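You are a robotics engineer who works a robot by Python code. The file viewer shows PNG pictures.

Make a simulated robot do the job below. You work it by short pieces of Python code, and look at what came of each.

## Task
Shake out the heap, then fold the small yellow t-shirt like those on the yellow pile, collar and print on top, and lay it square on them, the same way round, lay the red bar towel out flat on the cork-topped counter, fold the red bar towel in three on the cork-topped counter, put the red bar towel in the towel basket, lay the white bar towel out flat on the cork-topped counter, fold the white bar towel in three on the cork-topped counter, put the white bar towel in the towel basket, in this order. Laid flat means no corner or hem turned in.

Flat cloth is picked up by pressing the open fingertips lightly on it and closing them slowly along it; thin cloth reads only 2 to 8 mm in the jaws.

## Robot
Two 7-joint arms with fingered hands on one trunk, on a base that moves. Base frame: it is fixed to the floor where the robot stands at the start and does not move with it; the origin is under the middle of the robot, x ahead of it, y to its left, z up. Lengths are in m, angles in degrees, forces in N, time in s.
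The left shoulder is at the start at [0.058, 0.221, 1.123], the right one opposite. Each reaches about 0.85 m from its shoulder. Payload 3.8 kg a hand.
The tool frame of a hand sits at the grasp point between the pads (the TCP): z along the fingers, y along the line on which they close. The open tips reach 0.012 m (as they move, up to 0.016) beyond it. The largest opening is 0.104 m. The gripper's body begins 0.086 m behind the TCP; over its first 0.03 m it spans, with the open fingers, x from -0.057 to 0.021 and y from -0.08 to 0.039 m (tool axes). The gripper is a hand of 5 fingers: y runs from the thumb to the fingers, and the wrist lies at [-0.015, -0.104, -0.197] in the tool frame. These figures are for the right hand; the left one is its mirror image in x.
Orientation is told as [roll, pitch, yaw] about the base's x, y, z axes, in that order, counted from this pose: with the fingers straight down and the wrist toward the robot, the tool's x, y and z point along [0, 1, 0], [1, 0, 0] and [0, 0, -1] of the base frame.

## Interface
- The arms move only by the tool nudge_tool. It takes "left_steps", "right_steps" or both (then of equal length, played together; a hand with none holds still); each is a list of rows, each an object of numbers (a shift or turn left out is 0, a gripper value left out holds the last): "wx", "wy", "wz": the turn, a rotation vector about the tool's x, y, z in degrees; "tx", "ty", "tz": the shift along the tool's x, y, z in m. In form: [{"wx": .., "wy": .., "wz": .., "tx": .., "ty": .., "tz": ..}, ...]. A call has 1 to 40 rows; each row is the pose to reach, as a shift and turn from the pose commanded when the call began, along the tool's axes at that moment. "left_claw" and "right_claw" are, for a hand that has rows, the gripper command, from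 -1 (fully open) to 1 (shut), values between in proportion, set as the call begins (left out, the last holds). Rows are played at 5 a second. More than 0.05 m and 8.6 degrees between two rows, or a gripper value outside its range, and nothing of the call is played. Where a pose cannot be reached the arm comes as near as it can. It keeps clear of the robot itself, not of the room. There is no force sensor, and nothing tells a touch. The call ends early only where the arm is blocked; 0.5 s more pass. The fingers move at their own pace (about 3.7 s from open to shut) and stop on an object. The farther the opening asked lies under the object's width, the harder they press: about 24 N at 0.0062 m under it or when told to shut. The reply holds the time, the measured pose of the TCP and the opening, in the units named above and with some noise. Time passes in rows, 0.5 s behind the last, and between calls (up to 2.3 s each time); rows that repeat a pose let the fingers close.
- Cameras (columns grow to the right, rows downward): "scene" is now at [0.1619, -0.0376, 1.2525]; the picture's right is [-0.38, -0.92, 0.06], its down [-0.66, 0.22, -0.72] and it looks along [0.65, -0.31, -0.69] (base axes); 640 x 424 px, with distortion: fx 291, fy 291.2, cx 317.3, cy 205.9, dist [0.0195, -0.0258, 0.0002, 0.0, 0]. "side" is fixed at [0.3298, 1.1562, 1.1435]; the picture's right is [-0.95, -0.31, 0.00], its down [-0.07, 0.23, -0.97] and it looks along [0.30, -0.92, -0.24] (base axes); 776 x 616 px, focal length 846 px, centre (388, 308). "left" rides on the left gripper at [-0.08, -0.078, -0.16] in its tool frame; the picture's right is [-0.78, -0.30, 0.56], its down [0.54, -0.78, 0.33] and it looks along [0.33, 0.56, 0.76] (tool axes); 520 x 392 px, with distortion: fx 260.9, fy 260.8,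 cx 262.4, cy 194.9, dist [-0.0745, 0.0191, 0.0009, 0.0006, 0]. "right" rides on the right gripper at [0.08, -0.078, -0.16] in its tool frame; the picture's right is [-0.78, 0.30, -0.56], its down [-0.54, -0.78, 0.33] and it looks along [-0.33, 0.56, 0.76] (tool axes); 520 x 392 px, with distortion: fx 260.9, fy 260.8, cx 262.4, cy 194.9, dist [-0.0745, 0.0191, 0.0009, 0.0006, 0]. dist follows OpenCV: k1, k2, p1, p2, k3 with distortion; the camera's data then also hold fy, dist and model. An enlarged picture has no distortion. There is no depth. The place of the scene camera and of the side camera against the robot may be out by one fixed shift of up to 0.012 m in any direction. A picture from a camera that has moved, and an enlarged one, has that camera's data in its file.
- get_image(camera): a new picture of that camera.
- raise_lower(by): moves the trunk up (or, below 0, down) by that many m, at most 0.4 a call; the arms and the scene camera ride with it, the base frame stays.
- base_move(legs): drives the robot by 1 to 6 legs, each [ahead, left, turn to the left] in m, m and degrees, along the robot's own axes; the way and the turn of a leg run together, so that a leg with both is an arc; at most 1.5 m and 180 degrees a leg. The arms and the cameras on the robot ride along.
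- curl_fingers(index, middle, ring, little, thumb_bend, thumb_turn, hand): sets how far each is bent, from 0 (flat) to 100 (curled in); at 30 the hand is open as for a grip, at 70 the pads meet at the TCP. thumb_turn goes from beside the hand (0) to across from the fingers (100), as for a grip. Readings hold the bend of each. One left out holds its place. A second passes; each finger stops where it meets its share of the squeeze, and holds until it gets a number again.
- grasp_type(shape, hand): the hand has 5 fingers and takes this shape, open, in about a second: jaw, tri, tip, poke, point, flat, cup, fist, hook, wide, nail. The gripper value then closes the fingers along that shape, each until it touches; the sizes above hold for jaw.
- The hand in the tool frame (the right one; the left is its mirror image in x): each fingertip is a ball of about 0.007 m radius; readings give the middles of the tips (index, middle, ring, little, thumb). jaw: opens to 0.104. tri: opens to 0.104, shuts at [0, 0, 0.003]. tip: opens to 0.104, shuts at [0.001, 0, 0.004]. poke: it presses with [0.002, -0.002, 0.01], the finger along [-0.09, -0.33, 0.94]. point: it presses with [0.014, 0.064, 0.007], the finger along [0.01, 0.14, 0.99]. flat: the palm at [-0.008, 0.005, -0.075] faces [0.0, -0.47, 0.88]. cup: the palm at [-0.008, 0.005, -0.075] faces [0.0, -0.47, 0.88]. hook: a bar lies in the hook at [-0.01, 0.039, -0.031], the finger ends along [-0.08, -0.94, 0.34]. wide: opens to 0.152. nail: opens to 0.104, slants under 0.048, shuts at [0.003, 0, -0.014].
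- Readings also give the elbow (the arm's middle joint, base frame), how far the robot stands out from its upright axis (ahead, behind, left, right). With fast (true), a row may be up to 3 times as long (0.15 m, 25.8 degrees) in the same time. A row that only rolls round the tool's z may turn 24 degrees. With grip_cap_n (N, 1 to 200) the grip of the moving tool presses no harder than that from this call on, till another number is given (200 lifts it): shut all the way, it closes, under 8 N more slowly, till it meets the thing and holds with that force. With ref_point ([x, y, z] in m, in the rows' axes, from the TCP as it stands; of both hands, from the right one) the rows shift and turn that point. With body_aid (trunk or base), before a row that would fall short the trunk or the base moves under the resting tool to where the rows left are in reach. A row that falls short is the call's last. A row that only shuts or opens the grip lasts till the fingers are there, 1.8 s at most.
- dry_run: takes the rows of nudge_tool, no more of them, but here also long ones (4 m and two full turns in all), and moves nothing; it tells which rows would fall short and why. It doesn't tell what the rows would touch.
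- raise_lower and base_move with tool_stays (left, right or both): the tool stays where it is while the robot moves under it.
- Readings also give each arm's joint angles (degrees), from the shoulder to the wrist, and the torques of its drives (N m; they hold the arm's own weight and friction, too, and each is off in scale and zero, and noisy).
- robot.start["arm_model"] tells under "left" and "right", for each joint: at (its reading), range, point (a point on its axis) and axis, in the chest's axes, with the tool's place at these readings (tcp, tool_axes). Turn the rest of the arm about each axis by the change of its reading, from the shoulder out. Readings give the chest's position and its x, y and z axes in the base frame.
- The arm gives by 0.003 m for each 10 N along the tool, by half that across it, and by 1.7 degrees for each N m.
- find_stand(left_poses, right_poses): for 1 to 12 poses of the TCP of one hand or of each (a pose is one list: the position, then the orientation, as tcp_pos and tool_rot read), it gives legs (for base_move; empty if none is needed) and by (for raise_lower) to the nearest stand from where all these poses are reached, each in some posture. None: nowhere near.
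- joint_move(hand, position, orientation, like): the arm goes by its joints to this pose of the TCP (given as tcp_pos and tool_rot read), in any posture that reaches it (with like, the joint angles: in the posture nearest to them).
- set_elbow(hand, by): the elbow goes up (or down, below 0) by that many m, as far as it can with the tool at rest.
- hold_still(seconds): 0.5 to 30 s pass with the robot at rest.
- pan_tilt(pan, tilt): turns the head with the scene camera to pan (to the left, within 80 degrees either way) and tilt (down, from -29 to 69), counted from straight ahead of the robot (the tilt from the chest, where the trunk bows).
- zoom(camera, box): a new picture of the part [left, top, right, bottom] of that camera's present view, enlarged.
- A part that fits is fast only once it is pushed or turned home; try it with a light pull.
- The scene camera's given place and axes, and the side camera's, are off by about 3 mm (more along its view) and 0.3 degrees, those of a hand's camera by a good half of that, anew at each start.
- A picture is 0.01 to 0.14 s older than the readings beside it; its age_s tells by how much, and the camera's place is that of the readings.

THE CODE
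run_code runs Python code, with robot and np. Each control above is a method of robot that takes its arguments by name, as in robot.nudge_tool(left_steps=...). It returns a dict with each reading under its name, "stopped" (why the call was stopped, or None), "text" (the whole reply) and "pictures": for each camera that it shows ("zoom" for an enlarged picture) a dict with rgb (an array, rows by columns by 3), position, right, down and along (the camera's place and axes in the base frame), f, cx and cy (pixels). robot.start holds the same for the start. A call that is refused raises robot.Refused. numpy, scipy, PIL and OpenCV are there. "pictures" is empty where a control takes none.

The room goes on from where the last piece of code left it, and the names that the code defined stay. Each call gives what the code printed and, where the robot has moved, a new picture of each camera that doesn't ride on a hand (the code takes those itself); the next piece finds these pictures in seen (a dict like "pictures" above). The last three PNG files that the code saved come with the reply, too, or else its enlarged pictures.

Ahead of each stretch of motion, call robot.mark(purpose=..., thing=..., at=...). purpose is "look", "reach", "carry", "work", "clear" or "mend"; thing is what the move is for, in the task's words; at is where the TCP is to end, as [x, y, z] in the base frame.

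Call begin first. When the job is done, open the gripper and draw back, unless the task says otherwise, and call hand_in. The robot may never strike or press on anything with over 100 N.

Request:
begin()

```text
The code runs in /workdir/runs/start0.
t: 0.0
left_tcp_pos: [0.5552, 0.0702, 1.0408]
left_tool_rot: [0.1, -0.1, -0.2]
left_opening: 0.1037
left_shape: jaw
left_bend: [30.0, 30.0, 30.0, 30.0, 30.0, 97.0]
left_fingertips: [[-0.0067, 0.0576, 0.0027], [0.0112, 0.0594, 0.0035], [0.0273, 0.0599, -0.0007], [0.044, 0.0569, -0.0197], [0.0008, -0.0587, 0.0014]]
left_joint angles: [69.6, 13.3, -33.7, 103.6, 25.5, -114.3, 39.2]
left_joint torques: [14.55, -0.37, 4.56, 4.07, -0.42, 0.53, 0.14]
left_elbow: [0.3199, 0.272, 1.0011]
right_tcp_pos: [0.3796, -0.3247, 1.0391]
right_tool_rot: [0.2, -0.5, 0.2]
right_opening: 0.1035
right_shape: jaw
right_bend: [30.0, 30.0, 30.0, 30.0, 30.0, 97.0]
right_fingertips: [[0.0061, 0.0582, 0.0025], [-0.0112, 0.0586, 0.0043], [-0.0276, 0.0594, -0.0003], [-0.0432, 0.0572, -0.0184], [0.0001, -0.0595, 0.0016]]
right_joint angles: [18.6, 58.1, 29.3, 139.8, 69.2, -108.6, 30.6]
right_joint torques: [9.23, 13.07, 5.89, 0.85, -0.41, 0.9, 0.21]
right_elbow: [0.1062, -0.4769, 0.9868]
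trunk travel left (down, up): [-0.204, 0.253]
robot x, y, heading: [0.0008, 0.0037, -0.1]
stands out: [0.64, 0.32, 0.34, 0.56]
chest position: [0.0188, -0.0001, 1.1298]
chest axes: [[0.9859, 0.0, -0.1676], [0.0, 1.0, 0.0001], [0.1676, -0.0001, 0.9859]]
head pan, tilt: [-22.5, 35.0]
at 0 s; pictures: scene, side
```

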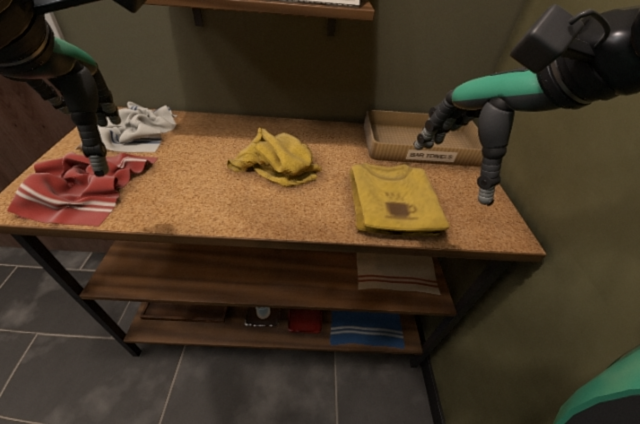

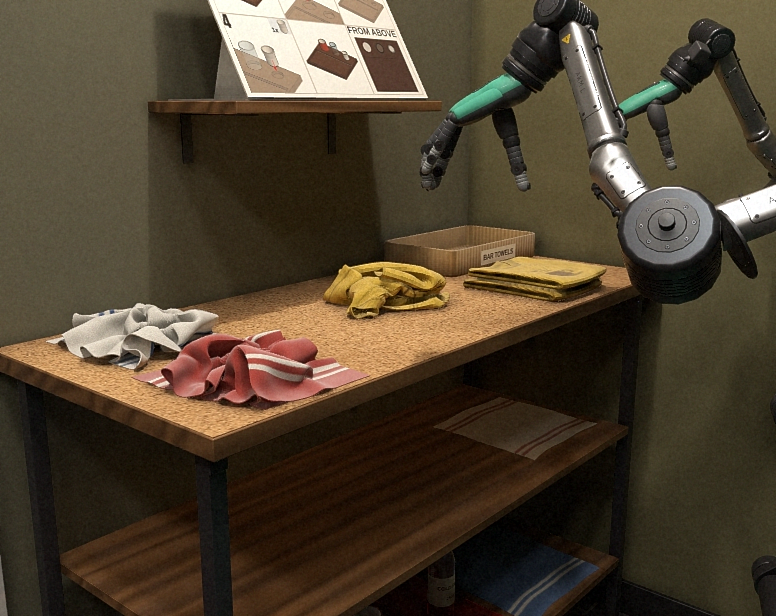

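```python
import numpy as np, cv2, json
from PIL import Image
s=robot.start
print(s.keys())
for k,v in s['pictures'].items():
    print(k,{a:(b if a!='rgb' else b.shape) for a,b in v.items()})
print(json.dumps(s['arm_model'],default=str))
z=robot.zoom(camera='scene',box=[320,130,480,250]); Image.fromarray(z['pictures']['zoom']['rgb']).save('a.png')
print({a:(b if a!='rgb' else b.shape) for a,b in z['pictures']['zoom'].items()})
z=robot.zoom(camera='scene',box=[200,105,340,205]); Image.fromarray(z['pictures']['zoom']['rgb']).save('b.png')
z=robot.zoom(camera='side',box=[300,200,630,340]); Image.fromarray(z['pictures']['zoom']['rgb']).save('c.png')
```

```text
dict_keys(['stopped', 'text', 't', 'left_tcp_pos', 'left_tool_rot', 'left_opening', 'left_shape', 'left_bend', 'left_fingertips', 'left_joint angles', 'left_joint torques', 'left_elbow', 'right_tcp_pos', 'right_tool_rot', 'right_opening', 'right_shape', 'right_bend', 'right_fingertips', 'right_joint angles', 'right_joint torques', 'right_elbow', 'trunk travel left (down, up)', 'robot x, y, heading', 'stands out', 'chest position', 'chest axes', 'head pan, tilt', 'pictures', 'arm_model'])
scene {'position': array([ 0.1619, -0.0376,  1.2525]), 'right': array([-0.3768, -0.9241,  0.064 ]), 'down': array([-0.6594,  0.2191, -0.7191]), 'along': array([ 0.6505, -0.3132, -0.6919]), 'f': 291.0, 'cx': 317.3, 'cy': 205.9, 'fy': 291.2, 'dist': array([ 0.0195, -0.0258,  0.0002,  0.    ,  0.    ]), 'model': 'radial', 'age_s': 0.047, 'rgb': (424, 640, 3)}
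right {'position': array([ 0.3005, -0.2451,  1.1982]), 'right': array([ 0.2947, -0.7769,  0.5564]), 'down': array([-0.7721, -0.5366, -0.3405]), 'along': array([ 0.5631, -0.3293, -0.7579]), 'f': 260.9, 'cx': 262.4, 'cy': 194.9, 'fy': 260.8, 'dist': array([-0.0745,  0.0191,  0.0009,  0.0006,  0.    ]), 'model': 'radial', 'age_s': 0.023, 'rgb': (392, 520, 3)}
left {'position': array([ 0.476 , -0.0097,  1.2001]), 'right': array([-0.2985, -0.774 , -0.5585]), 'down': array([-0.7742,  0.5386, -0.3327]), 'along': array([ 0.5582,  0.333 , -0.7599]), 'f': 260.9, 'cx': 262.4, 'cy': 194.9, 'fy': 260.8, 'dist': array([-0.0745,  0.0191,  0.0009,  0.0006,  0.    ]), 'model': 'radial', 'age_s': 0.045, 'rgb': (392, 520, 3)}
side {'position': array([0.3298, 1.1562, 1.1435]), 'right': array([-0.9518, -0.3066,  0.    ]), 'down': array([-0.0726,  0.2254, -0.9716]), 'along': array([ 0.2979, -0.9248, -0.2368]), 'f': 846.2, 'cx': 388.0, 'cy': 308.0, 'age_s': 0.023, 'rgb': (616, 776, 3)}
{"left": {"at": [69.64, 13.28, -33.66, 103.63, 25.55, -114.29, 39.21], "range": [[-66.0, 170.0], [-23.0, 147.0], [-147.0, 147.0], [2.0, 144.0], [-164.0, 164.0], [-115.0, 115.0], [-172.0, 172.0]], "point": [[0.0397, 0.1522, 0.0002], [0.0397, 0.2212, 0.0002], [0.1196, 0.2413, -0.0294], [0.3183, 0.2723, -0.0769], [0.3665, 0.2144, 0.002], [0.4071, 0.0855, 0.1794], [0.4472, 0.0854, 0.1417]], "axis": [[0.0, -1.0, 0.0001], [0.3477, 0.0001, 0.9376], [-0.9125, -0.2297, 0.3384], [-0.0135, -0.8101, -0.5861], [-0.1822, 0.5783, -0.7952], [-0.4362, -0.7723, -0.4618], [-0.7283, 0.0016, 0.6853]], "slides": [false, false, false, false, false, false, false], "tcp": [0.5434, 0.0702, 0.0026], "tool_axes": [[0.0039, 1.0, 0.0018], [0.9856, -0.0041, 0.1693], [0.1693, 0.0011, -0.9856]]}, "right": {"at": [18.57, 58.1, 29.25, 139.82, 69.23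, -108.58, 30.58], "range": [[-66.0, 170.0], [-23.0, 147.0], [-147.0, 147.0], [2.0, 144.0], [-164.0, 164.0], [-115.0, 115.0], [-172.0, 172.0]], "point": [[0.0397, -0.152, 0.0002], [0.0397, -0.221, 0.0002], [0.0544, -0.2954, -0.0436], [0.1094, -0.4766, -0.1262], [0.1619, -0.448, -0.0349], [0.2331, -0.3405, 0.147], [0.2735, -0.3402, 0.1096]], "axis": [[0.0, -1.0, 0.0001], [-0.9479, 0.0, -0.3187], [0.1684, -0.849, -0.5009], [-0.6992, -0.4611, 0.5464], [0.3196, 0.4821, 0.8158], [0.3499, -0.8601, 0.3712], [0.7329, 0.0046, -0.6804]], "slides": [false, false, false, false, false, false, false], "tcp": [0.3706, -0.3245, -0.0288], "tool_axes": [[-0.0044, 1.0, 0.002], [0.9844, 0.004, 0.1758], [0.1758, 0.0027, -0.9844]]}}
{'position': array([ 0.1619, -0.0376,  1.2525]), 'right': array([-0.3768, -0.9241,  0.064 ]), 'down': array([-0.6594,  0.2191, -0.7191]), 'along': array([ 0.6505, -0.3132, -0.6919]), 'f': 1025.4, 'cx': 29.7, 'cy': 267.0, 'age_s': 0.047, 'rgb': (422, 640, 3)}
at 0 s; pictures: a.png, b.png, c.png
```

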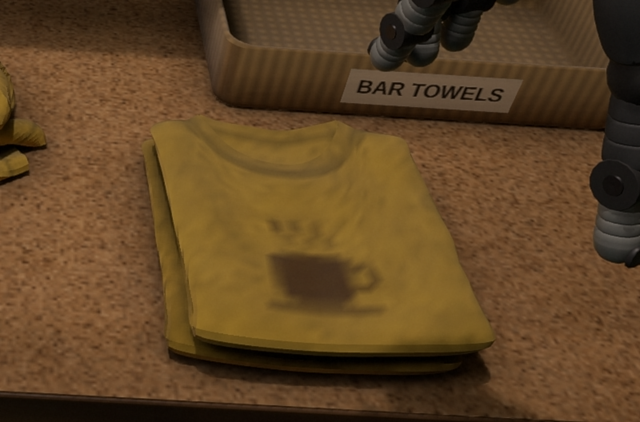

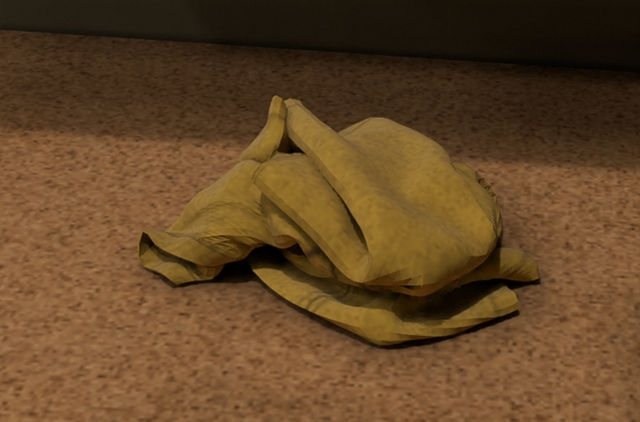

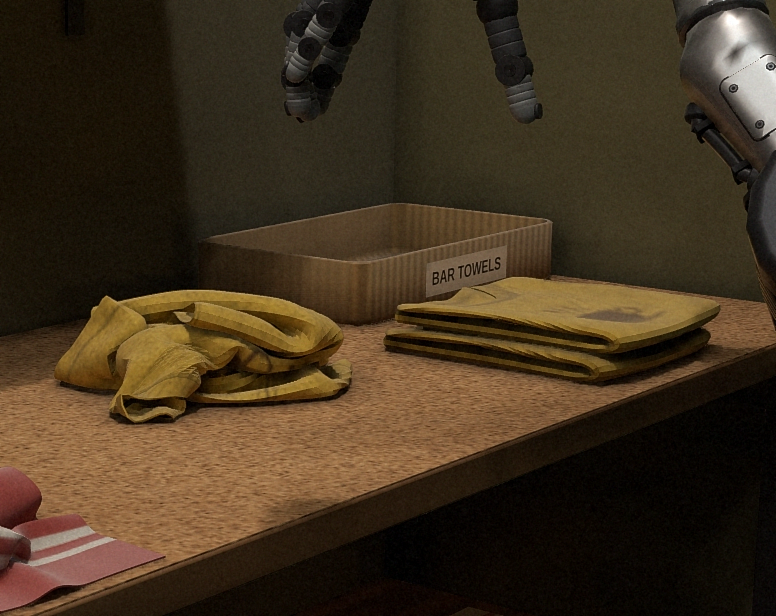

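```python
lib = r'''
import numpy as np, cv2
from PIL import Image, ImageDraw
from scipy.spatial.transform import Rotation as Rot, Slerp
def Kd(p):
    K=np.array([[p['f'],0,p['cx']],[0,p.get('fy',p['f']),p['cy']],[0,0,1.]])
    d=np.array(p['dist'],float) if 'dist' in p and p['dist'] is not None else np.zeros(5)
    return K,d
def Rc(p):
    R=np.array([p['right'],p['down'],p['along']],float).T
    u,_,vt=np.linalg.svd(R); return u@vt
def ray(p,uv):
    K,d=Kd(p)
    n=cv2.undistortPoints(np.array([[uv]],float),K,d)[0,0]
    v=Rc(p)@np.array([n[0],n[1],1.]); return np.array(p['position'],float),v/np.linalg.norm(v)
def onz(p,uv,z):
    o,v=ray(p,uv); return o+v*(z-o[2])/v[2]
def proj(p,P):
    P=np.atleast_2d(np.array(P,float)); K,d=Kd(p)
    c=(P-np.array(p['position']))@Rc(p)
    x=c[:,0]/c[:,2]; y=c[:,1]/c[:,2]; r2=x*x+y*y
    k=1+d[0]*r2+d[1]*r2**2+d[4]*r2**3
    xd=x*k+2*d[2]*x*y+d[3]*(r2+2*x*x); yd=y*k+d[2]*(r2+2*y*y)+2*d[3]*x*y
    uv=np.stack([K[0,0]*xd+K[0,2],K[1,1]*yd+K[1,2]],1)
    uv[(c[:,2]<=0)|(r2>2.6)]=-1e4
    return uv
def tri(*obs):
    A=np.zeros((3,3));b=np.zeros(3);rs=[]
    for p,uv in obs:
        o,v=ray(p,uv);M=np.eye(3)-np.outer(v,v);A+=M;b+=M@o;rs.append((o,M))
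    X=np.linalg.solve(A,b)
    return X.round(4),[round(float(np.linalg.norm(M@(X-o))),4) for o,M in rs]
def ortho(p,z,xr,yr,res=0.001,grid=0.05,name=None,gain=1.0):
    xs=np.arange(xr[1],xr[0],-res); ys=np.arange(yr[1],yr[0],-res)
    X,Y=np.meshgrid(xs,ys,indexing='ij')
    uv=proj(p,np.stack([X.ravel(),Y.ravel(),np.full(X.size,z)],1)).astype(np.float32)
    im=cv2.remap(np.ascontiguousarray(p['rgb']),uv[:,0].reshape(X.shape),uv[:,1].reshape(X.shape),cv2.INTER_CUBIC)
    im=np.clip(im.astype(float)*gain,0,255).astype(np.uint8)
    if grid:
        ov=im.copy()
        for x in np.arange(np.ceil(xr[0]/grid)*grid,xr[1],grid):
            r=int(round((xr[1]-x)/res)); cv2.line(ov,(0,r),(im.shape[1],r),(0,255,255),1)
        for y in np.arange(np.ceil(yr[0]/grid)*grid,yr[1],grid):
            c=int(round((yr[1]-y)/res)); cv2.line(ov,(c,0),(c,im.shape[0]),(0,255,255),1)
        im=cv2.addWeighted(im,0.78,ov,0.22,0)
        for x in np.arange(np.ceil(xr[0]/grid)*grid,xr[1],grid):
            r=int(round((xr[1]-x)/res)); cv2.putText(im,'%.2f'%x,(2,r-2),0,0.38,(255,255,255),1)
        for y in np.arange(np.ceil(yr[0]/grid)*grid,yr[1],grid):
            c=int(round((yr[1]-y)/res)); cv2.putText(im,'%.2f'%y,(c-15,11),0,0.36,(255,255,255),1)
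    if name: Image.fromarray(im).save(name)
    return im
def save(p,name,k=1,gain=1.0):
    im=p['rgb'] if isinstance(p,dict) else p
    if k!=1: im=cv2.resize(im,None,fx=k,fy=k,interpolation=cv2.INTER_CUBIC)
    if gain!=1: im=np.clip(im.astype(float)*gain,0,255).astype(np.uint8)
    Image.fromarray(im).save(name)
R0=np.array([[0,1,0],[1,0,0],[0,0,-1.]]).T
def rpy2R(r): return Rot.from_euler('xyz',r,degrees=True).as_matrix()@R0
def R2rpy(R): return Rot.from_matrix(R@R0.T).as_euler('xyz',degrees=True)
'''
open('lib.py','w').write(lib); exec(lib)
def img(c): return robot.get_image(camera=c)['pictures'][c]
def zoom(c,box): return robot.zoom(camera=c,box=[int(b) for b in box])['pictures']['zoom']
sc=s['pictures']['scene']; sd=s['pictures']['side']
z1=zoom('scene',[0,90,200,240]); z2=zoom('side',[0,270,400,470])
save(z1,'a.png'); save(z2,'b.png')
save(np.hstack([s['pictures']['left']['rgb'],s['pictures']['right']['rgb']]),'c.png',1.3)
print(tri((sc,(10,209)),(sd,(367,375))))
print(tri((sc,(445,230)),(sd,(606,267))))
print(tri((sc,(545,254)),(sd,(645,285))))
```

```text
(array([0.6496, 0.2895, 0.8622]), [0.0261, 0.0261])
(array([ 0.4133, -0.4378,  0.8422]), [0.0058, 0.0058])
(array([ 0.337 , -0.6954,  0.7577]), [0.0134, 0.0134])
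at 0 s; pictures: a.png, b.png, c.png
```

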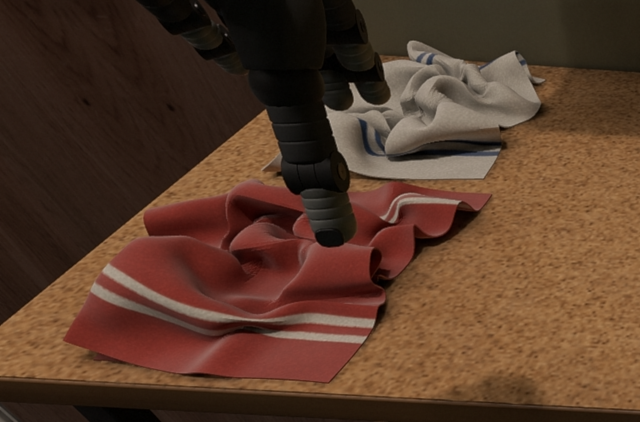

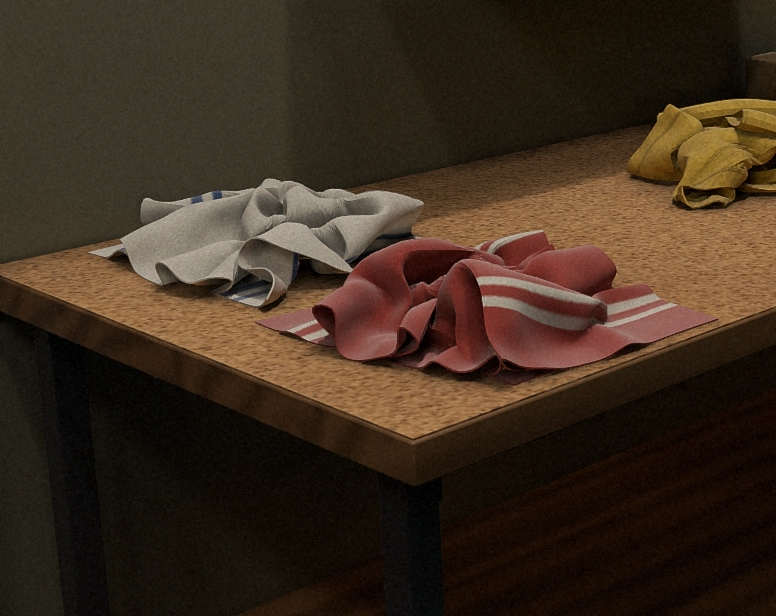

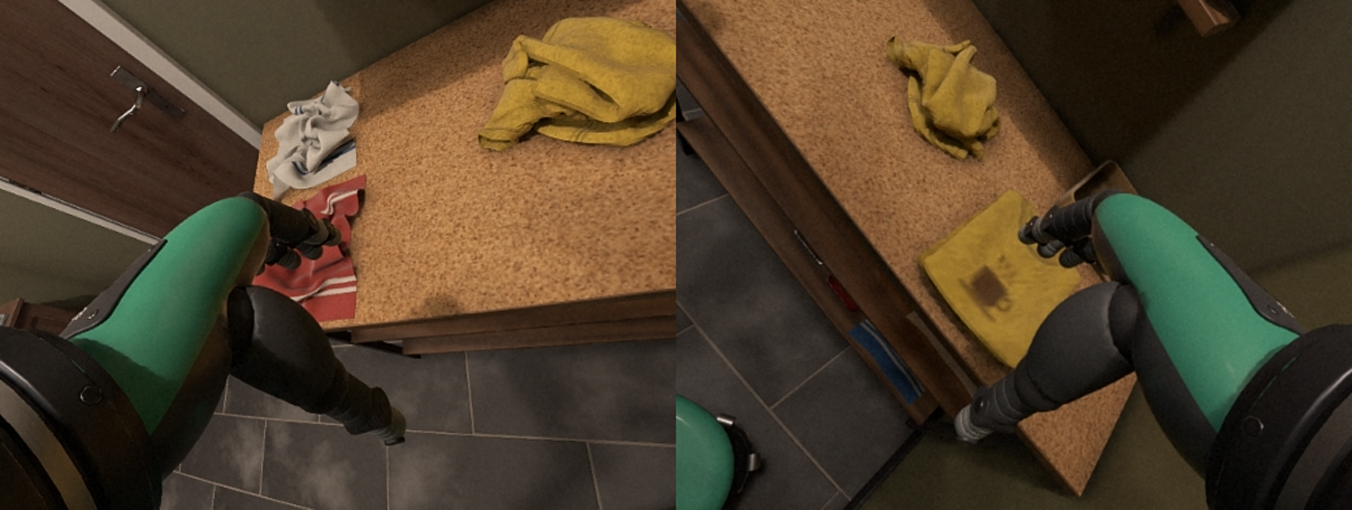

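```python
print(tri((z1,(331,381)),(z2,(718,319))))
L=s['pictures']['left'];Rr=s['pictures']['right']
print(tri((z1,(331,381)),(z2,(718,319)),(L,(355/1.3,319/1.3))))
print(tri((z1,(492,194)),(L,(366/1.3,176/1.3))))
print(tri((sc,(545,254)),(Rr,((1082-676)/1.3,496/1.3))))
print(tri((sc,(228,163)),(Rr,((889-676)/1.3,38/1.3)),(L,(480/1.3,137/1.3))))
a=ortho(sc,0.81,(0.2,1.3),(-0.8,0.6),res=0.0012,grid=0.1,name='a.png',gain=1.3)
a=ortho(sd,0.81,(0.2,1.3),(-0.8,0.6),res=0.0012,grid=0.1,name='b.png',gain=1.3)
```

```text
(array([0.6668, 0.1846, 0.8042]), [0.0001, 0.0001])
(array([0.6652, 0.1831, 0.8032]), [0.0022, 0.002, 0.0039])
(array([0.852 , 0.0715, 0.8184]), [0.0009, 0.0009])
(array([ 0.3216, -0.6701,  0.7677]), [0.0035, 0.0035])
(array([ 0.7729, -0.083 ,  0.827 ]), [0.0031, 0.0014, 0.0036])
at 0 s; pictures: a.png, b.png
```

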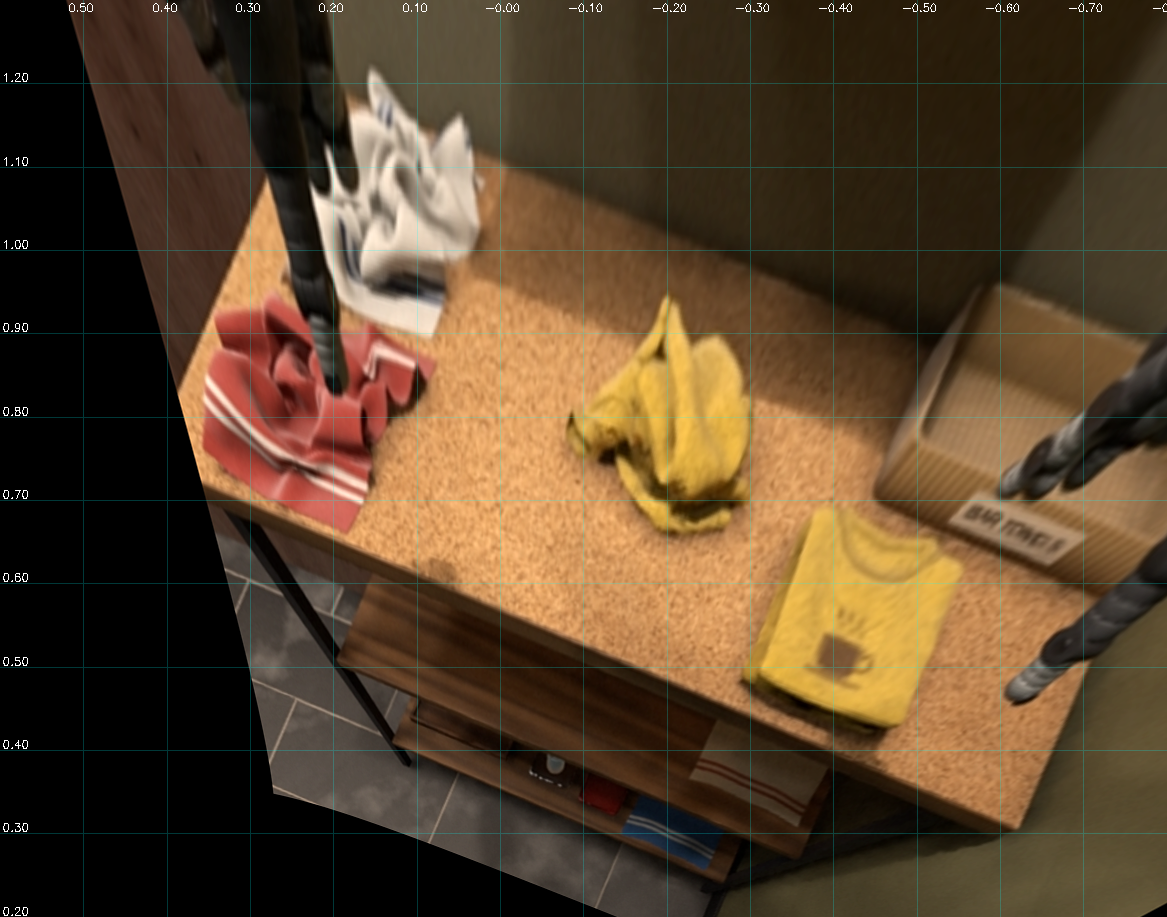

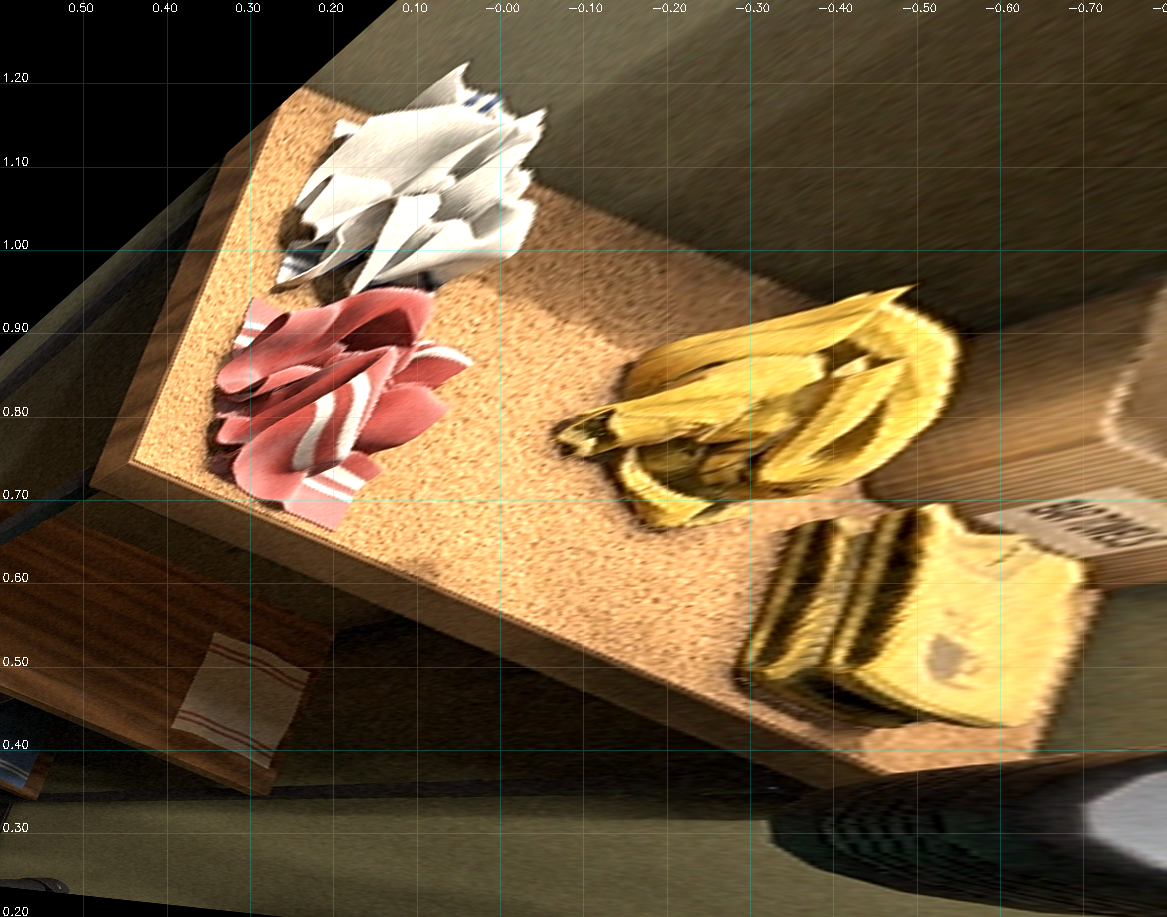

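```python
for zt in (0.80,0.805):
    print(zt,'FL',onz(z2,(414,439),zt).round(3),'BL',onz(z2,(-3,264),zt).round(3),'FR',onz(sc,(545,253),zt).round(3),'edge side',onz(z2,(770,313),zt).round(3),onz(sc,(5,226),zt).round(3),onz(sc,(300,241),zt).round(3), 'back',onz(sc,(200,112),zt).round(3),onz(sc,(360,122),zt).round(3))
z3=zoom('scene',[130,0,400,60]); z4=zoom('side',[130,60,470,190])
save(z3,'a.png',1,1.5); save(z4,'b.png',1,1.3)
z5=zoom('side',[455,240,625,315]); save(z5,'c.png',1,1.5)
```

```text
0.8 FL [0.76  0.419 0.8  ] BL [1.222 0.214 0.8  ] FR [ 0.311 -0.634  0.8  ] edge side [0.642 0.15  0.8  ] [0.727 0.357 0.8  ] [ 0.505 -0.172  0.8  ] back [ 1.105 -0.049  0.8  ] [ 0.909 -0.524  0.8  ]
0.805 FL [0.754 0.43  0.805] BL [1.209 0.228 0.805] FR [ 0.309 -0.628  0.805] edge side [0.637 0.165 0.805] [0.721 0.352 0.805] [ 0.501 -0.17   0.805] back [ 1.095 -0.049  0.805] [ 0.9   -0.519  0.805]
at 0 s; pictures: a.png, b.png, c.png
```

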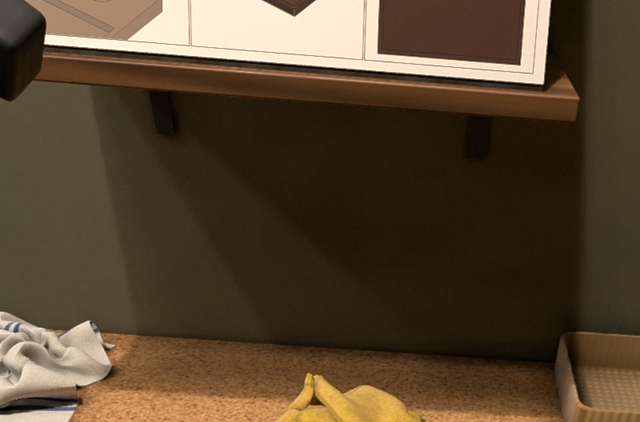

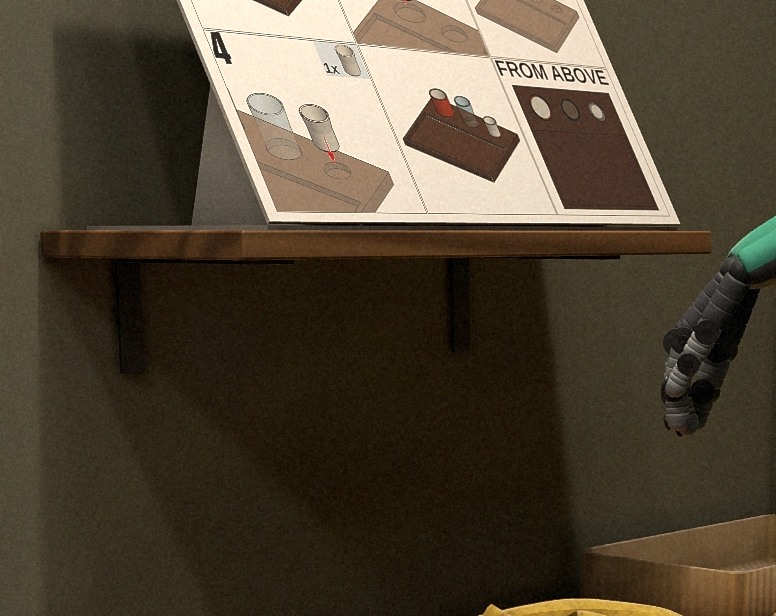

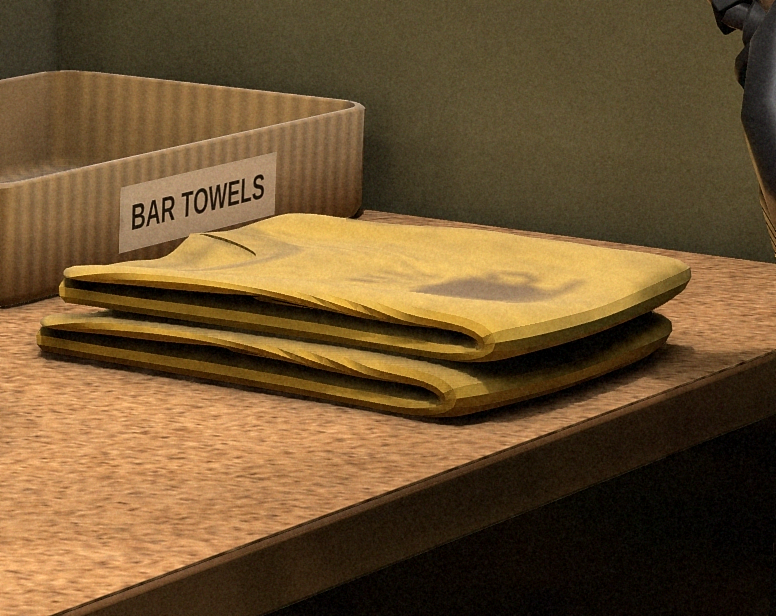

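```python
ZT=0.802
ang=np.degrees(np.arctan2(0.758-0.310,0.423+0.632)); print(ang)
TH=-23.0
cU=np.array([np.cos(np.radians(TH)),np.sin(np.radians(TH)),0]); cV=np.array([-cU[1],cU[0],0])
O=np.array([0.310,-0.632,0])  # front right corner; u = depth, v = to the left
def C(u,v,h=0.): return O+u*cU+v*cV+np.array([0,0,ZT+h])
def toC(P):
    P=np.array(P,float); d=P-O; return np.array([d@cU,d@cV,P[2]-ZT]).round(4)
print('FL',toC(onz(z2,(414,439),ZT)),'BL',toC(onz(z2,(-3,264),ZT)))
X,e=tri((z3,(578,97)),(z4,(711,233))); print('shelf FR top',X,toC(X),e)
print('shelf FL',toC(onz(z4,(243,259),X[2]-0.022)))
za=zoom('scene',[320,130,480,250])
for a,b in [((494,342),(691,270)),((196,333),(492,338)),((151,125),(66,270)),((405,137),(292,214)),((168,350),(455,400)),((340,102),(119,253)),((510,112),(275,214)),((349,69),(120,187)),((521,79),(277,152))]:
    X,e=tri((za,a),(z5,b)); print(a,toC(X),e)
def cortho(p,h=0.,ur=(-0.05,0.55),vr=(-0.03,1.18),res=0.001,grid=0.05,name=None,gain=1.3):
    us=np.arange(ur[1],ur[0],-res); vs=np.arange(vr[1],vr[0],-res)
    U,V=np.meshgrid(us,vs,indexing='ij')
    P=O+U.ravel()[:,None]*cU+V.ravel()[:,None]*cV+np.array([0,0,ZT+h])
    uv=proj(p,P).astype(np.float32)
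    im=cv2.remap(np.ascontiguousarray(p['rgb']),uv[:,0].reshape(U.shape),uv[:,1].reshape(U.shape),cv2.INTER_CUBIC)
    im=np.clip(im.astype(float)*gain,0,255).astype(np.uint8)
    if grid:
        ov=im.copy()
        gu=np.arange(np.ceil(ur[0]/grid)*grid,ur[1],grid); gv=np.arange(np.ceil(vr[0]/grid)*grid,vr[1],grid)
        for x in gu:
            r=int(round((ur[1]-x)/res)); cv2.line(ov,(0,r),(im.shape[1],r),(0,255,255),1)
        for y in gv:
            c=int(round((vr[1]-y)/res)); cv2.line(ov,(c,0),(c,im.shape[0]),(0,255,255),1)
        im=cv2.addWeighted(im,0.75,ov,0.25,0)
        for x in gu:
            r=int(round((ur[1]-x)/res)); cv2.putText(im,'%.2f'%x,(2,r-2),0,0.38,(255,255,255),1)
        for y in gv:
            c=int(round((vr[1]-y)/res)); cv2.putText(im,'%.2f'%y,(c-15,11),0,0.36,(255,255,255),1)
    if name: Image.fromarray(im).save(name)
    return im
cortho(sc,name='a.png'); cortho(za,h=0.042,ur=(0,0.3),vr=(0.1,0.42),res=0.0004,grid=0.02,name='b.png');
```

```text
23.008239787018436
FL [-3.0000e-04  1.1467e+00  0.0000e+00] BL [0.5023 1.1385 0.    ]
shelf FR top [ 0.7252 -0.3906  1.1431] [0.2879 0.3844 0.3411] [0.0002, 0.0002]
shelf FL [0.6633 0.556  0.3191]
(494, 342) [0.0284 0.2041 0.0346] [0.0027, 0.0027]
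(196, 333) [0.0237 0.3754 0.0341] [0.0029, 0.0029]
(151, 125) [0.213  0.3874 0.0379] [0.0023, 0.0023]
(405, 137) [0.2197 0.207  0.0358] [0.002, 0.002]
(168, 350) [0.0313 0.3869 0.0107] [0.0032, 0.0032]
(340, 102) [0.2945 0.2312 0.0121] [0.0024, 0.0024]
(510, 112) [0.2974 0.0965 0.011 ] [0.0027, 0.0027]
(349, 69) [0.2937 0.233  0.0424] [0.0025, 0.0025]
(521, 79) [0.2953 0.1009 0.042 ] [0.0022, 0.0022]
at 0 s; pictures: a.png, b.png
```

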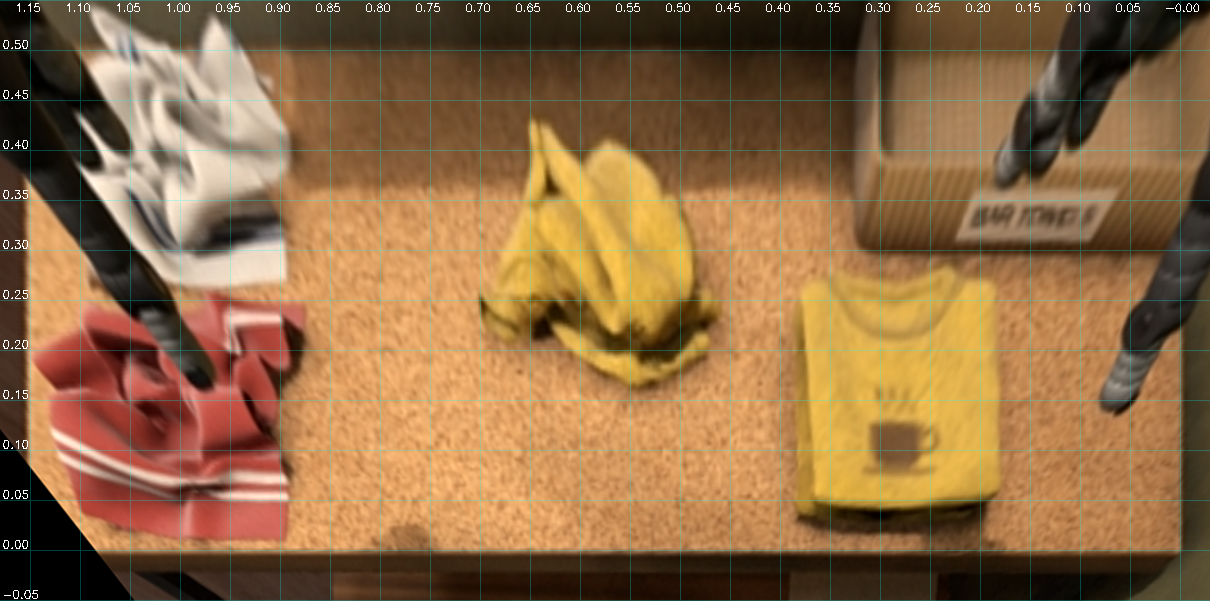

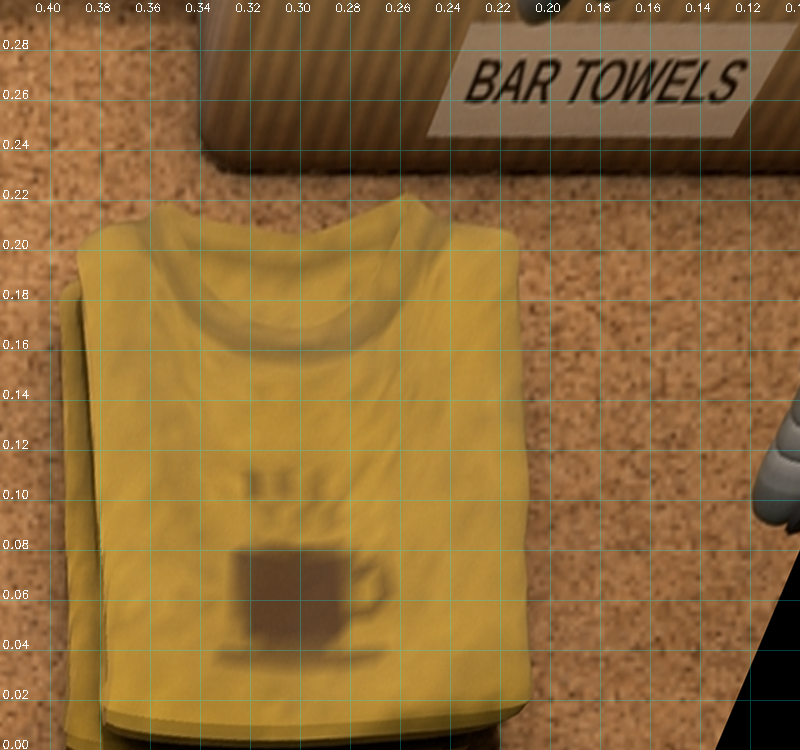

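```python
def onu(p,uv,u):
    o,v=ray(p,uv); t=(u-(o-O)@cU)/(v@cU); return toC(o+t*v)
print('room corner',onu(sd,(469,200),0.51),'shelf FL',onu(z4,(243,232),0.288),'shelf BL',onu(z4,(42,232),0.51),'poster',onu(z4,(270,222),0.31),onu(z4,(680,222),0.31))
print('robot',toC([0,0,0]))
print('right wall floor line', toC(onz(sc,(440,420),0.0)),toC(onz(sc,(424,370),0.0)))
h1=zoom('left',[355,0,520,125]); h2=zoom('right',[150,15,270,135]); h3=zoom('side',[315,245,455,330])
save(h1,'a.png',1.6,1.4); save(h2,'b.png',1.8,1.5); save(h3,'c.png',1.2,1.6)
```

```text
room corner [ 0.51   -0.0216  0.1111] shelf FL [0.288  0.8617 0.3417] shelf BL [0.51   0.8578 0.3417] poster [0.31   0.8213 0.3479] [0.31   0.3965 0.3495]
robot [-0.5323  0.4606 -0.802 ]
right wall floor line [-0.1391 -0.031  -0.802 ] [ 0.0258 -0.0131 -0.802 ]
at 0 s; pictures: a.png, b.png, c.png
```

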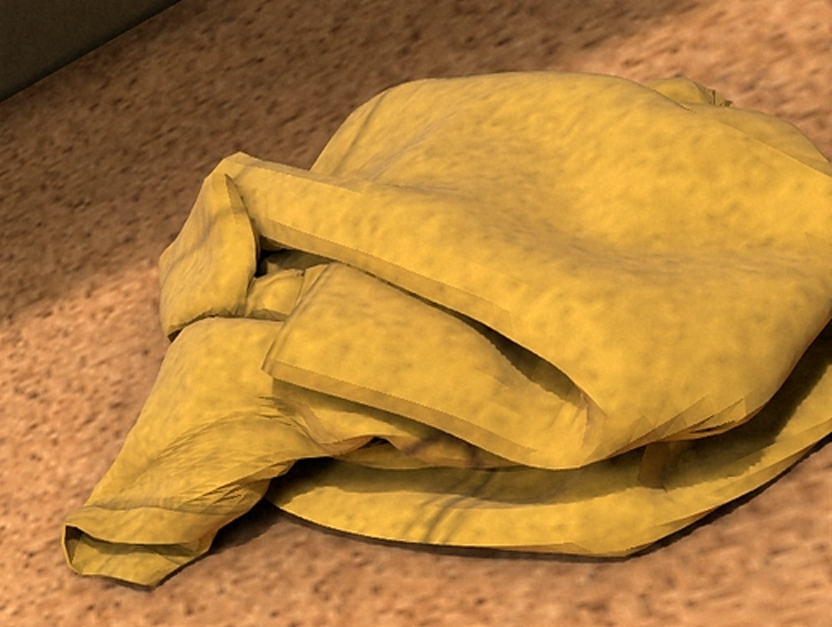

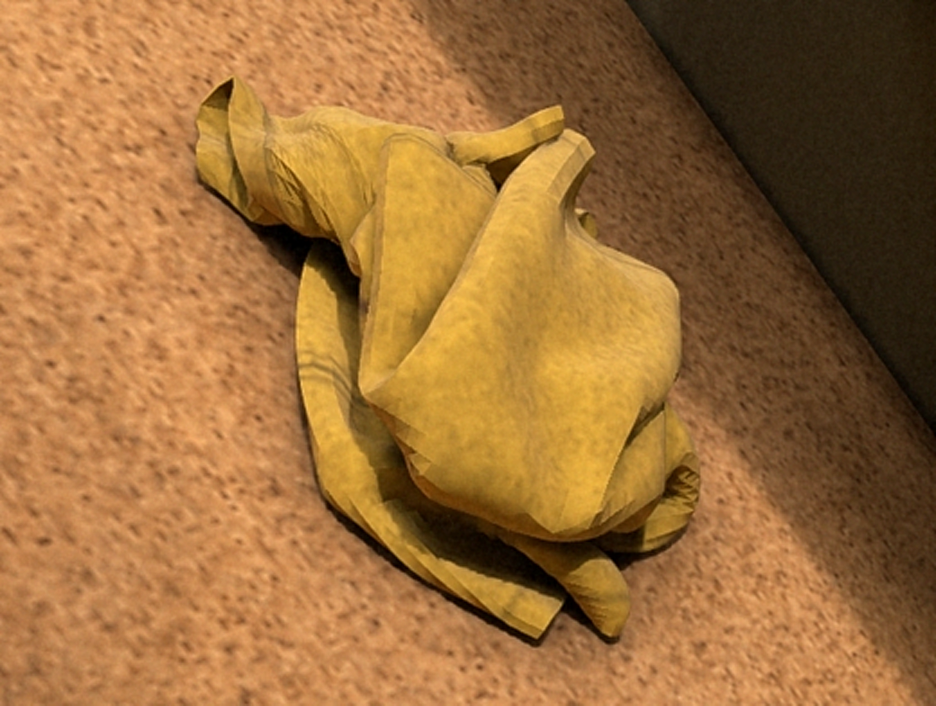

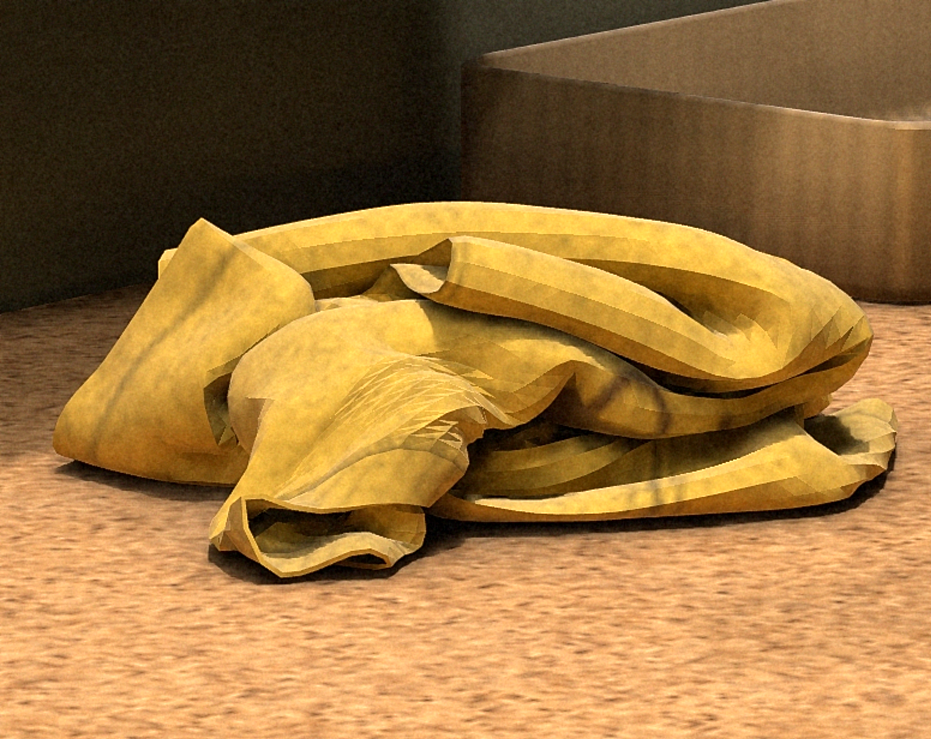

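```python
from scipy.optimize import least_squares
AM=s['arm_model']
def fk(hand,q,full=False):
    m=AM[hand]; R=np.eye(3); t=np.zeros(3); pts=[]
    for i in range(7):
        a=np.array(m['axis'][i]); a=a/np.linalg.norm(a); p=np.array(m['point'][i])
        pts.append(R@p+t)
        Ri=Rot.from_rotvec(a*np.radians(q[i]-m['at'][i])).as_matrix()
        t=t+R@(p-Ri@p); R=R@Ri
    P=R@np.array(m['tcp'])+t; T=R@np.array(m['tool_axes']).T
    return (P,T,pts) if full else (P,T)
def chest(r): 
    return np.array(r['chest position']),np.array(r['chest axes']).T
def ik(hand,P,R,ch,q0=None,reg=0.0005):
    cp,cR=ch; Pl=cR.T@(np.array(P)-cp); Rl=cR.T@R
    m=AM[hand]; lo,hi=np.array(m['range']).T
    q0=np.clip(np.array(m['at'] if q0 is None else q0,float),lo+1,hi-1)
    def f(q):
        p,T=fk(hand,q); return np.r_[(p-Pl)*10,Rot.from_matrix(T@Rl.T).as_rotvec()*2,(q-q0)*reg*0.1]
    r=least_squares(f,q0,bounds=(lo,hi),max_nfev=60)
    e=f(r.x); return r.x,np.linalg.norm(e[:3])/10,np.degrees(np.linalg.norm(e[3:6])/2)
ch=chest(s)
import time; t0=time.time()
qs=[40,40,10,100,40,-90,30]
for dz in (0,0.12):
  for pitch in (0,-25):
    print('dz',dz,'pitch',pitch)
    for z in (0.81,0.95,1.1,1.25):
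        row=[]
        for x in (0.25,0.35,0.45,0.55,0.65,0.75,0.82):
            q,ep,er=ik('right',[x,-0.12,z],rpy2R([0,pitch,0]),(ch[0]+[0,0,dz],ch[1]),qs)
            row.append('%s(%d,%d)'%('ok' if ep<0.002 and er<1 else 'NO',q[3],q[5]))
        print(z,row)
print(time.time()-t0)
print(rpy2R([0,-25,0]))
```

```text
dz 0 pitch 0
0.81 ['NO(143,-114)', 'NO(143,-95)', 'ok(129,-91)', 'ok(107,-86)', 'ok(81,-75)', 'ok(38,-60)', 'NO(10,-39)']
0.95 ['NO(143,-114)', 'NO(143,-101)', 'ok(133,-114)', 'ok(111,-104)', 'ok(85,-92)', 'ok(45,-76)', 'NO(10,-52)']
1.1 ['NO(143,-114)', 'ok(139,-114)', 'ok(123,-114)', 'ok(102,-114)', 'ok(76,-102)', 'ok(24,-79)', 'NO(10,-62)']
1.25 ['ok(123,-114)', 'ok(115,-114)', 'ok(100,-114)', 'ok(80,-114)', 'ok(47,-104)', 'NO(10,-77)', 'NO(10,-64)']
dz 0 pitch -25
0.81 ['NO(143,-84)', 'NO(143,-74)', 'ok(135,-65)', 'ok(117,-61)', 'ok(96,-54)', 'ok(66,-43)', 'ok(27,-26)']
0.95 ['NO(143,-114)', 'NO(143,-114)', 'NO(143,-94)', 'ok(127,-83)', 'ok(105,-73)', 'ok(76,-61)', 'ok(47,-46)']
1.1 ['NO(143,-114)', 'NO(143,-109)', 'ok(142,-114)', 'ok(124,-102)', 'ok(101,-88)', 'ok(73,-74)', 'ok(41,-56)']
1.25 ['ok(138,-114)', 'ok(134,-114)', 'ok(123,-114)', 'ok(106,-113)', 'ok(85,-97)', 'ok(52,-78)', 'NO(10,-52)']
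dz 0.12 pitch 0
0.81 ['ok(140,-70)', 'ok(130,-72)', 'ok(115,-71)', 'ok(95,-68)', 'ok(67,-59)', 'NO(10,-33)', 'NO(10,-27)']
0.95 ['NO(143,-114)', 'NO(143,-95)', 'ok(130,-95)', 'ok(109,-89)', 'ok(82,-78)', 'ok(41,-63)', 'NO(10,-41)']
1.1 ['NO(143,-114)', 'NO(143,-103)', 'ok(132,-114)', 'ok(111,-107)', 'ok(84,-95)', 'ok(44,-77)', 'NO(10,-54)']
1.25 ['NO(143,-114)', 'ok(135,-114)', 'ok(119,-114)', 'ok(99,-114)', 'ok(72,-104)', 'NO(10,-76)', 'NO(10,-63)']
dz 0.12 pitch -25
0.81 ['ok(131,-56)', 'ok(127,-55)', 'ok(116,-45)', 'ok(100,-41)', 'ok(78,-35)', 'ok(41,-21)', 'NO(10,-9)']
0.95 ['NO(143,-87)', 'NO(143,-82)', 'ok(137,-69)', 'ok(120,-64)', 'ok(98,-57)', 'ok(69,-46)', 'ok(33,-30)']
1.1 ['NO(143,-114)', 'NO(143,-114)', 'NO(143,-93)', 'ok(128,-88)', 'ok(105,-77)', 'ok(77,-63)', 'ok(48,-49)']
1.25 ['NO(143,-114)', 'NO(143,-109)', 'ok(139,-114)', 'ok(121,-105)', 'ok(99,-90)', 'ok(70,-76)', 'ok(36,-57)']
6.520569562911987
[[ 0.          0.90630779  0.42261826]
 [ 1.          0.          0.        ]
 [ 0.          0.42261826 -0.90630779]]
at 0 s; pictures: none, as the robot has not moved
```

```python
ST={'r':s}
def base_leg(u,v,head=TH,r=None):
    r=r or ST['r']; x,y,h=r['robot x, y, heading']
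    d=C(u,v)[:2]-[x,y]; th=np.radians(head-h); a=np.radians(h)+th/2
    k=1 if abs(th)<1e-4 else (th/2)/np.sin(th/2)
    return [round(float(k*(d[0]*np.cos(a)+d[1]*np.sin(a))),4),round(float(k*(-d[0]*np.sin(a)+d[1]*np.cos(a))),4),round(float(head-h),2)]
leg=base_leg(-0.41,0.63); print(leg)
robot.mark(purpose='reach',thing='the heap (small yellow t-shirt)',at=C(0.145,0.70,0.24).round(3).tolist())
r=robot.base_move(legs=[leg]); ST['r']=r; print(r['stopped'])
r=robot.pan_tilt(pan=0,tilt=38); ST['r']=r
print(r['text'])
print(toC(r['robot x, y, heading'][:2]+[0]) if isinstance(r['robot x, y, heading'],list) else toC(np.r_[r['robot x, y, heading'][:2],0]))
```

```text
[0.1545, 0.1389, -22.9]
None
t: 3.2
left_tcp_pos: [0.7131, -0.0517, 1.0408]
left_tool_rot: [0.1, -0.1, -23.6]
left_opening: 0.1037
left_shape: jaw
left_bend: [30.0, 30.0, 30.0, 30.0, 30.0, 97.0]
left_fingertips: [[-0.0067, 0.0576, 0.0027], [0.0112, 0.0594, 0.0035], [0.0273, 0.0599, -0.0007], [0.044, 0.0569, -0.0197], [0.0008, -0.0587, 0.0014]]
left_joint angles: [69.6, 13.3, -33.7, 103.6, 25.5, -114.3, 39.2]
left_joint torques: [14.58, -0.74, 4.44, 3.63, -0.44, 0.51, 0.14]
left_elbow: [0.577, 0.2272, 1.0011]
right_tcp_pos: [0.3957, -0.3447, 1.0388]
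right_tool_rot: [0.2, -0.5, -23.1]
right_opening: 0.1035
right_shape: jaw
right_bend: [30.0, 30.0, 30.0, 30.0, 30.0, 97.0]
right_fingertips: [[0.0061, 0.0582, 0.0025], [-0.0112, 0.0586, 0.0043], [-0.0276, 0.0594, -0.0003], [-0.0432, 0.0572, -0.0184], [0.0001, -0.0595, 0.0016]]
right_joint angles: [18.6, 58.1, 29.2, 139.8, 69.2, -108.6, 30.6]
right_joint torques: [9.13, 12.9, 5.94, 0.82, -0.39, 0.88, 0.2]
right_elbow: [0.084, -0.376, 0.9869]
trunk travel left (down, up): [-0.204, 0.253]
robot x, y, heading: [0.1753, 0.1, -23.4]
stands out: [0.64, 0.36, 0.36, 0.56]
chest position: [0.1928, 0.0962, 1.1298]
chest axes: [[0.9052, -0.3905, -0.1676], [0.3961, 0.9182, 0.0001], [0.1539, -0.0665, 0.9858]]
head pan, tilt: [0.0, 37.9]
[-0.41    0.6212 -0.802 ]
at 3 s; pictures: scene, side
```

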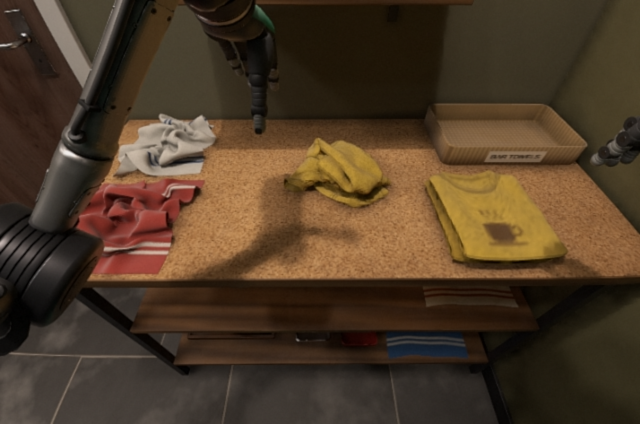

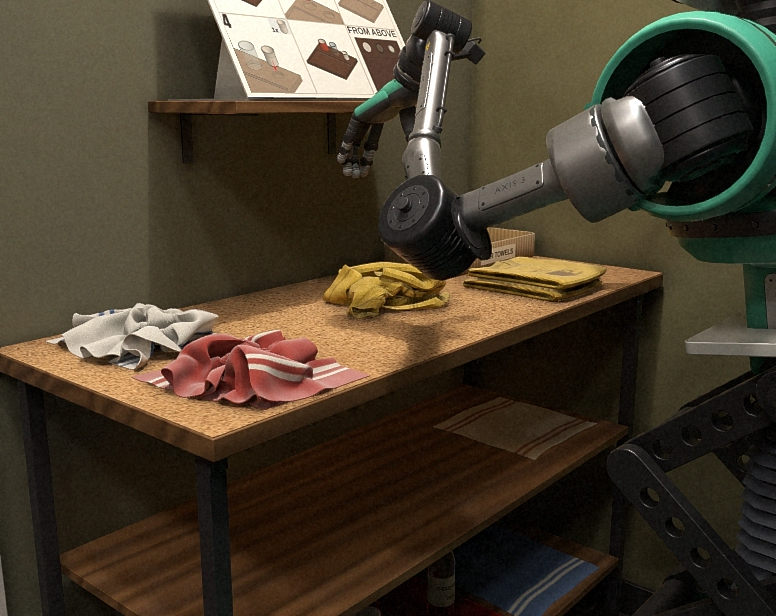

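```python
g1=zoom('scene',[275,125,400,215]); save(g1,'a.png',1.7,1.6)
Lp=img('left'); Rp=img('right'); save(np.hstack([Lp['rgb'],Rp['rgb']]),'b.png',1.3,1.3)
cortho(seen['scene'],name='c.png')
d=robot.dry_run(left_steps=[{'tz':0.1},{'tz':0.22}]); print(d['text'])
```

```text
every row is in reach
left fingertips at the last pose, as now bent (base frame): [[0.764, -0.081, 0.819], [0.772, -0.066, 0.818], [0.779, -0.051, 0.822], [0.783, -0.036, 0.841], [0.659, -0.028, 0.819]]
at 3 s; pictures: scene, side, a.png, b.png, c.png
```

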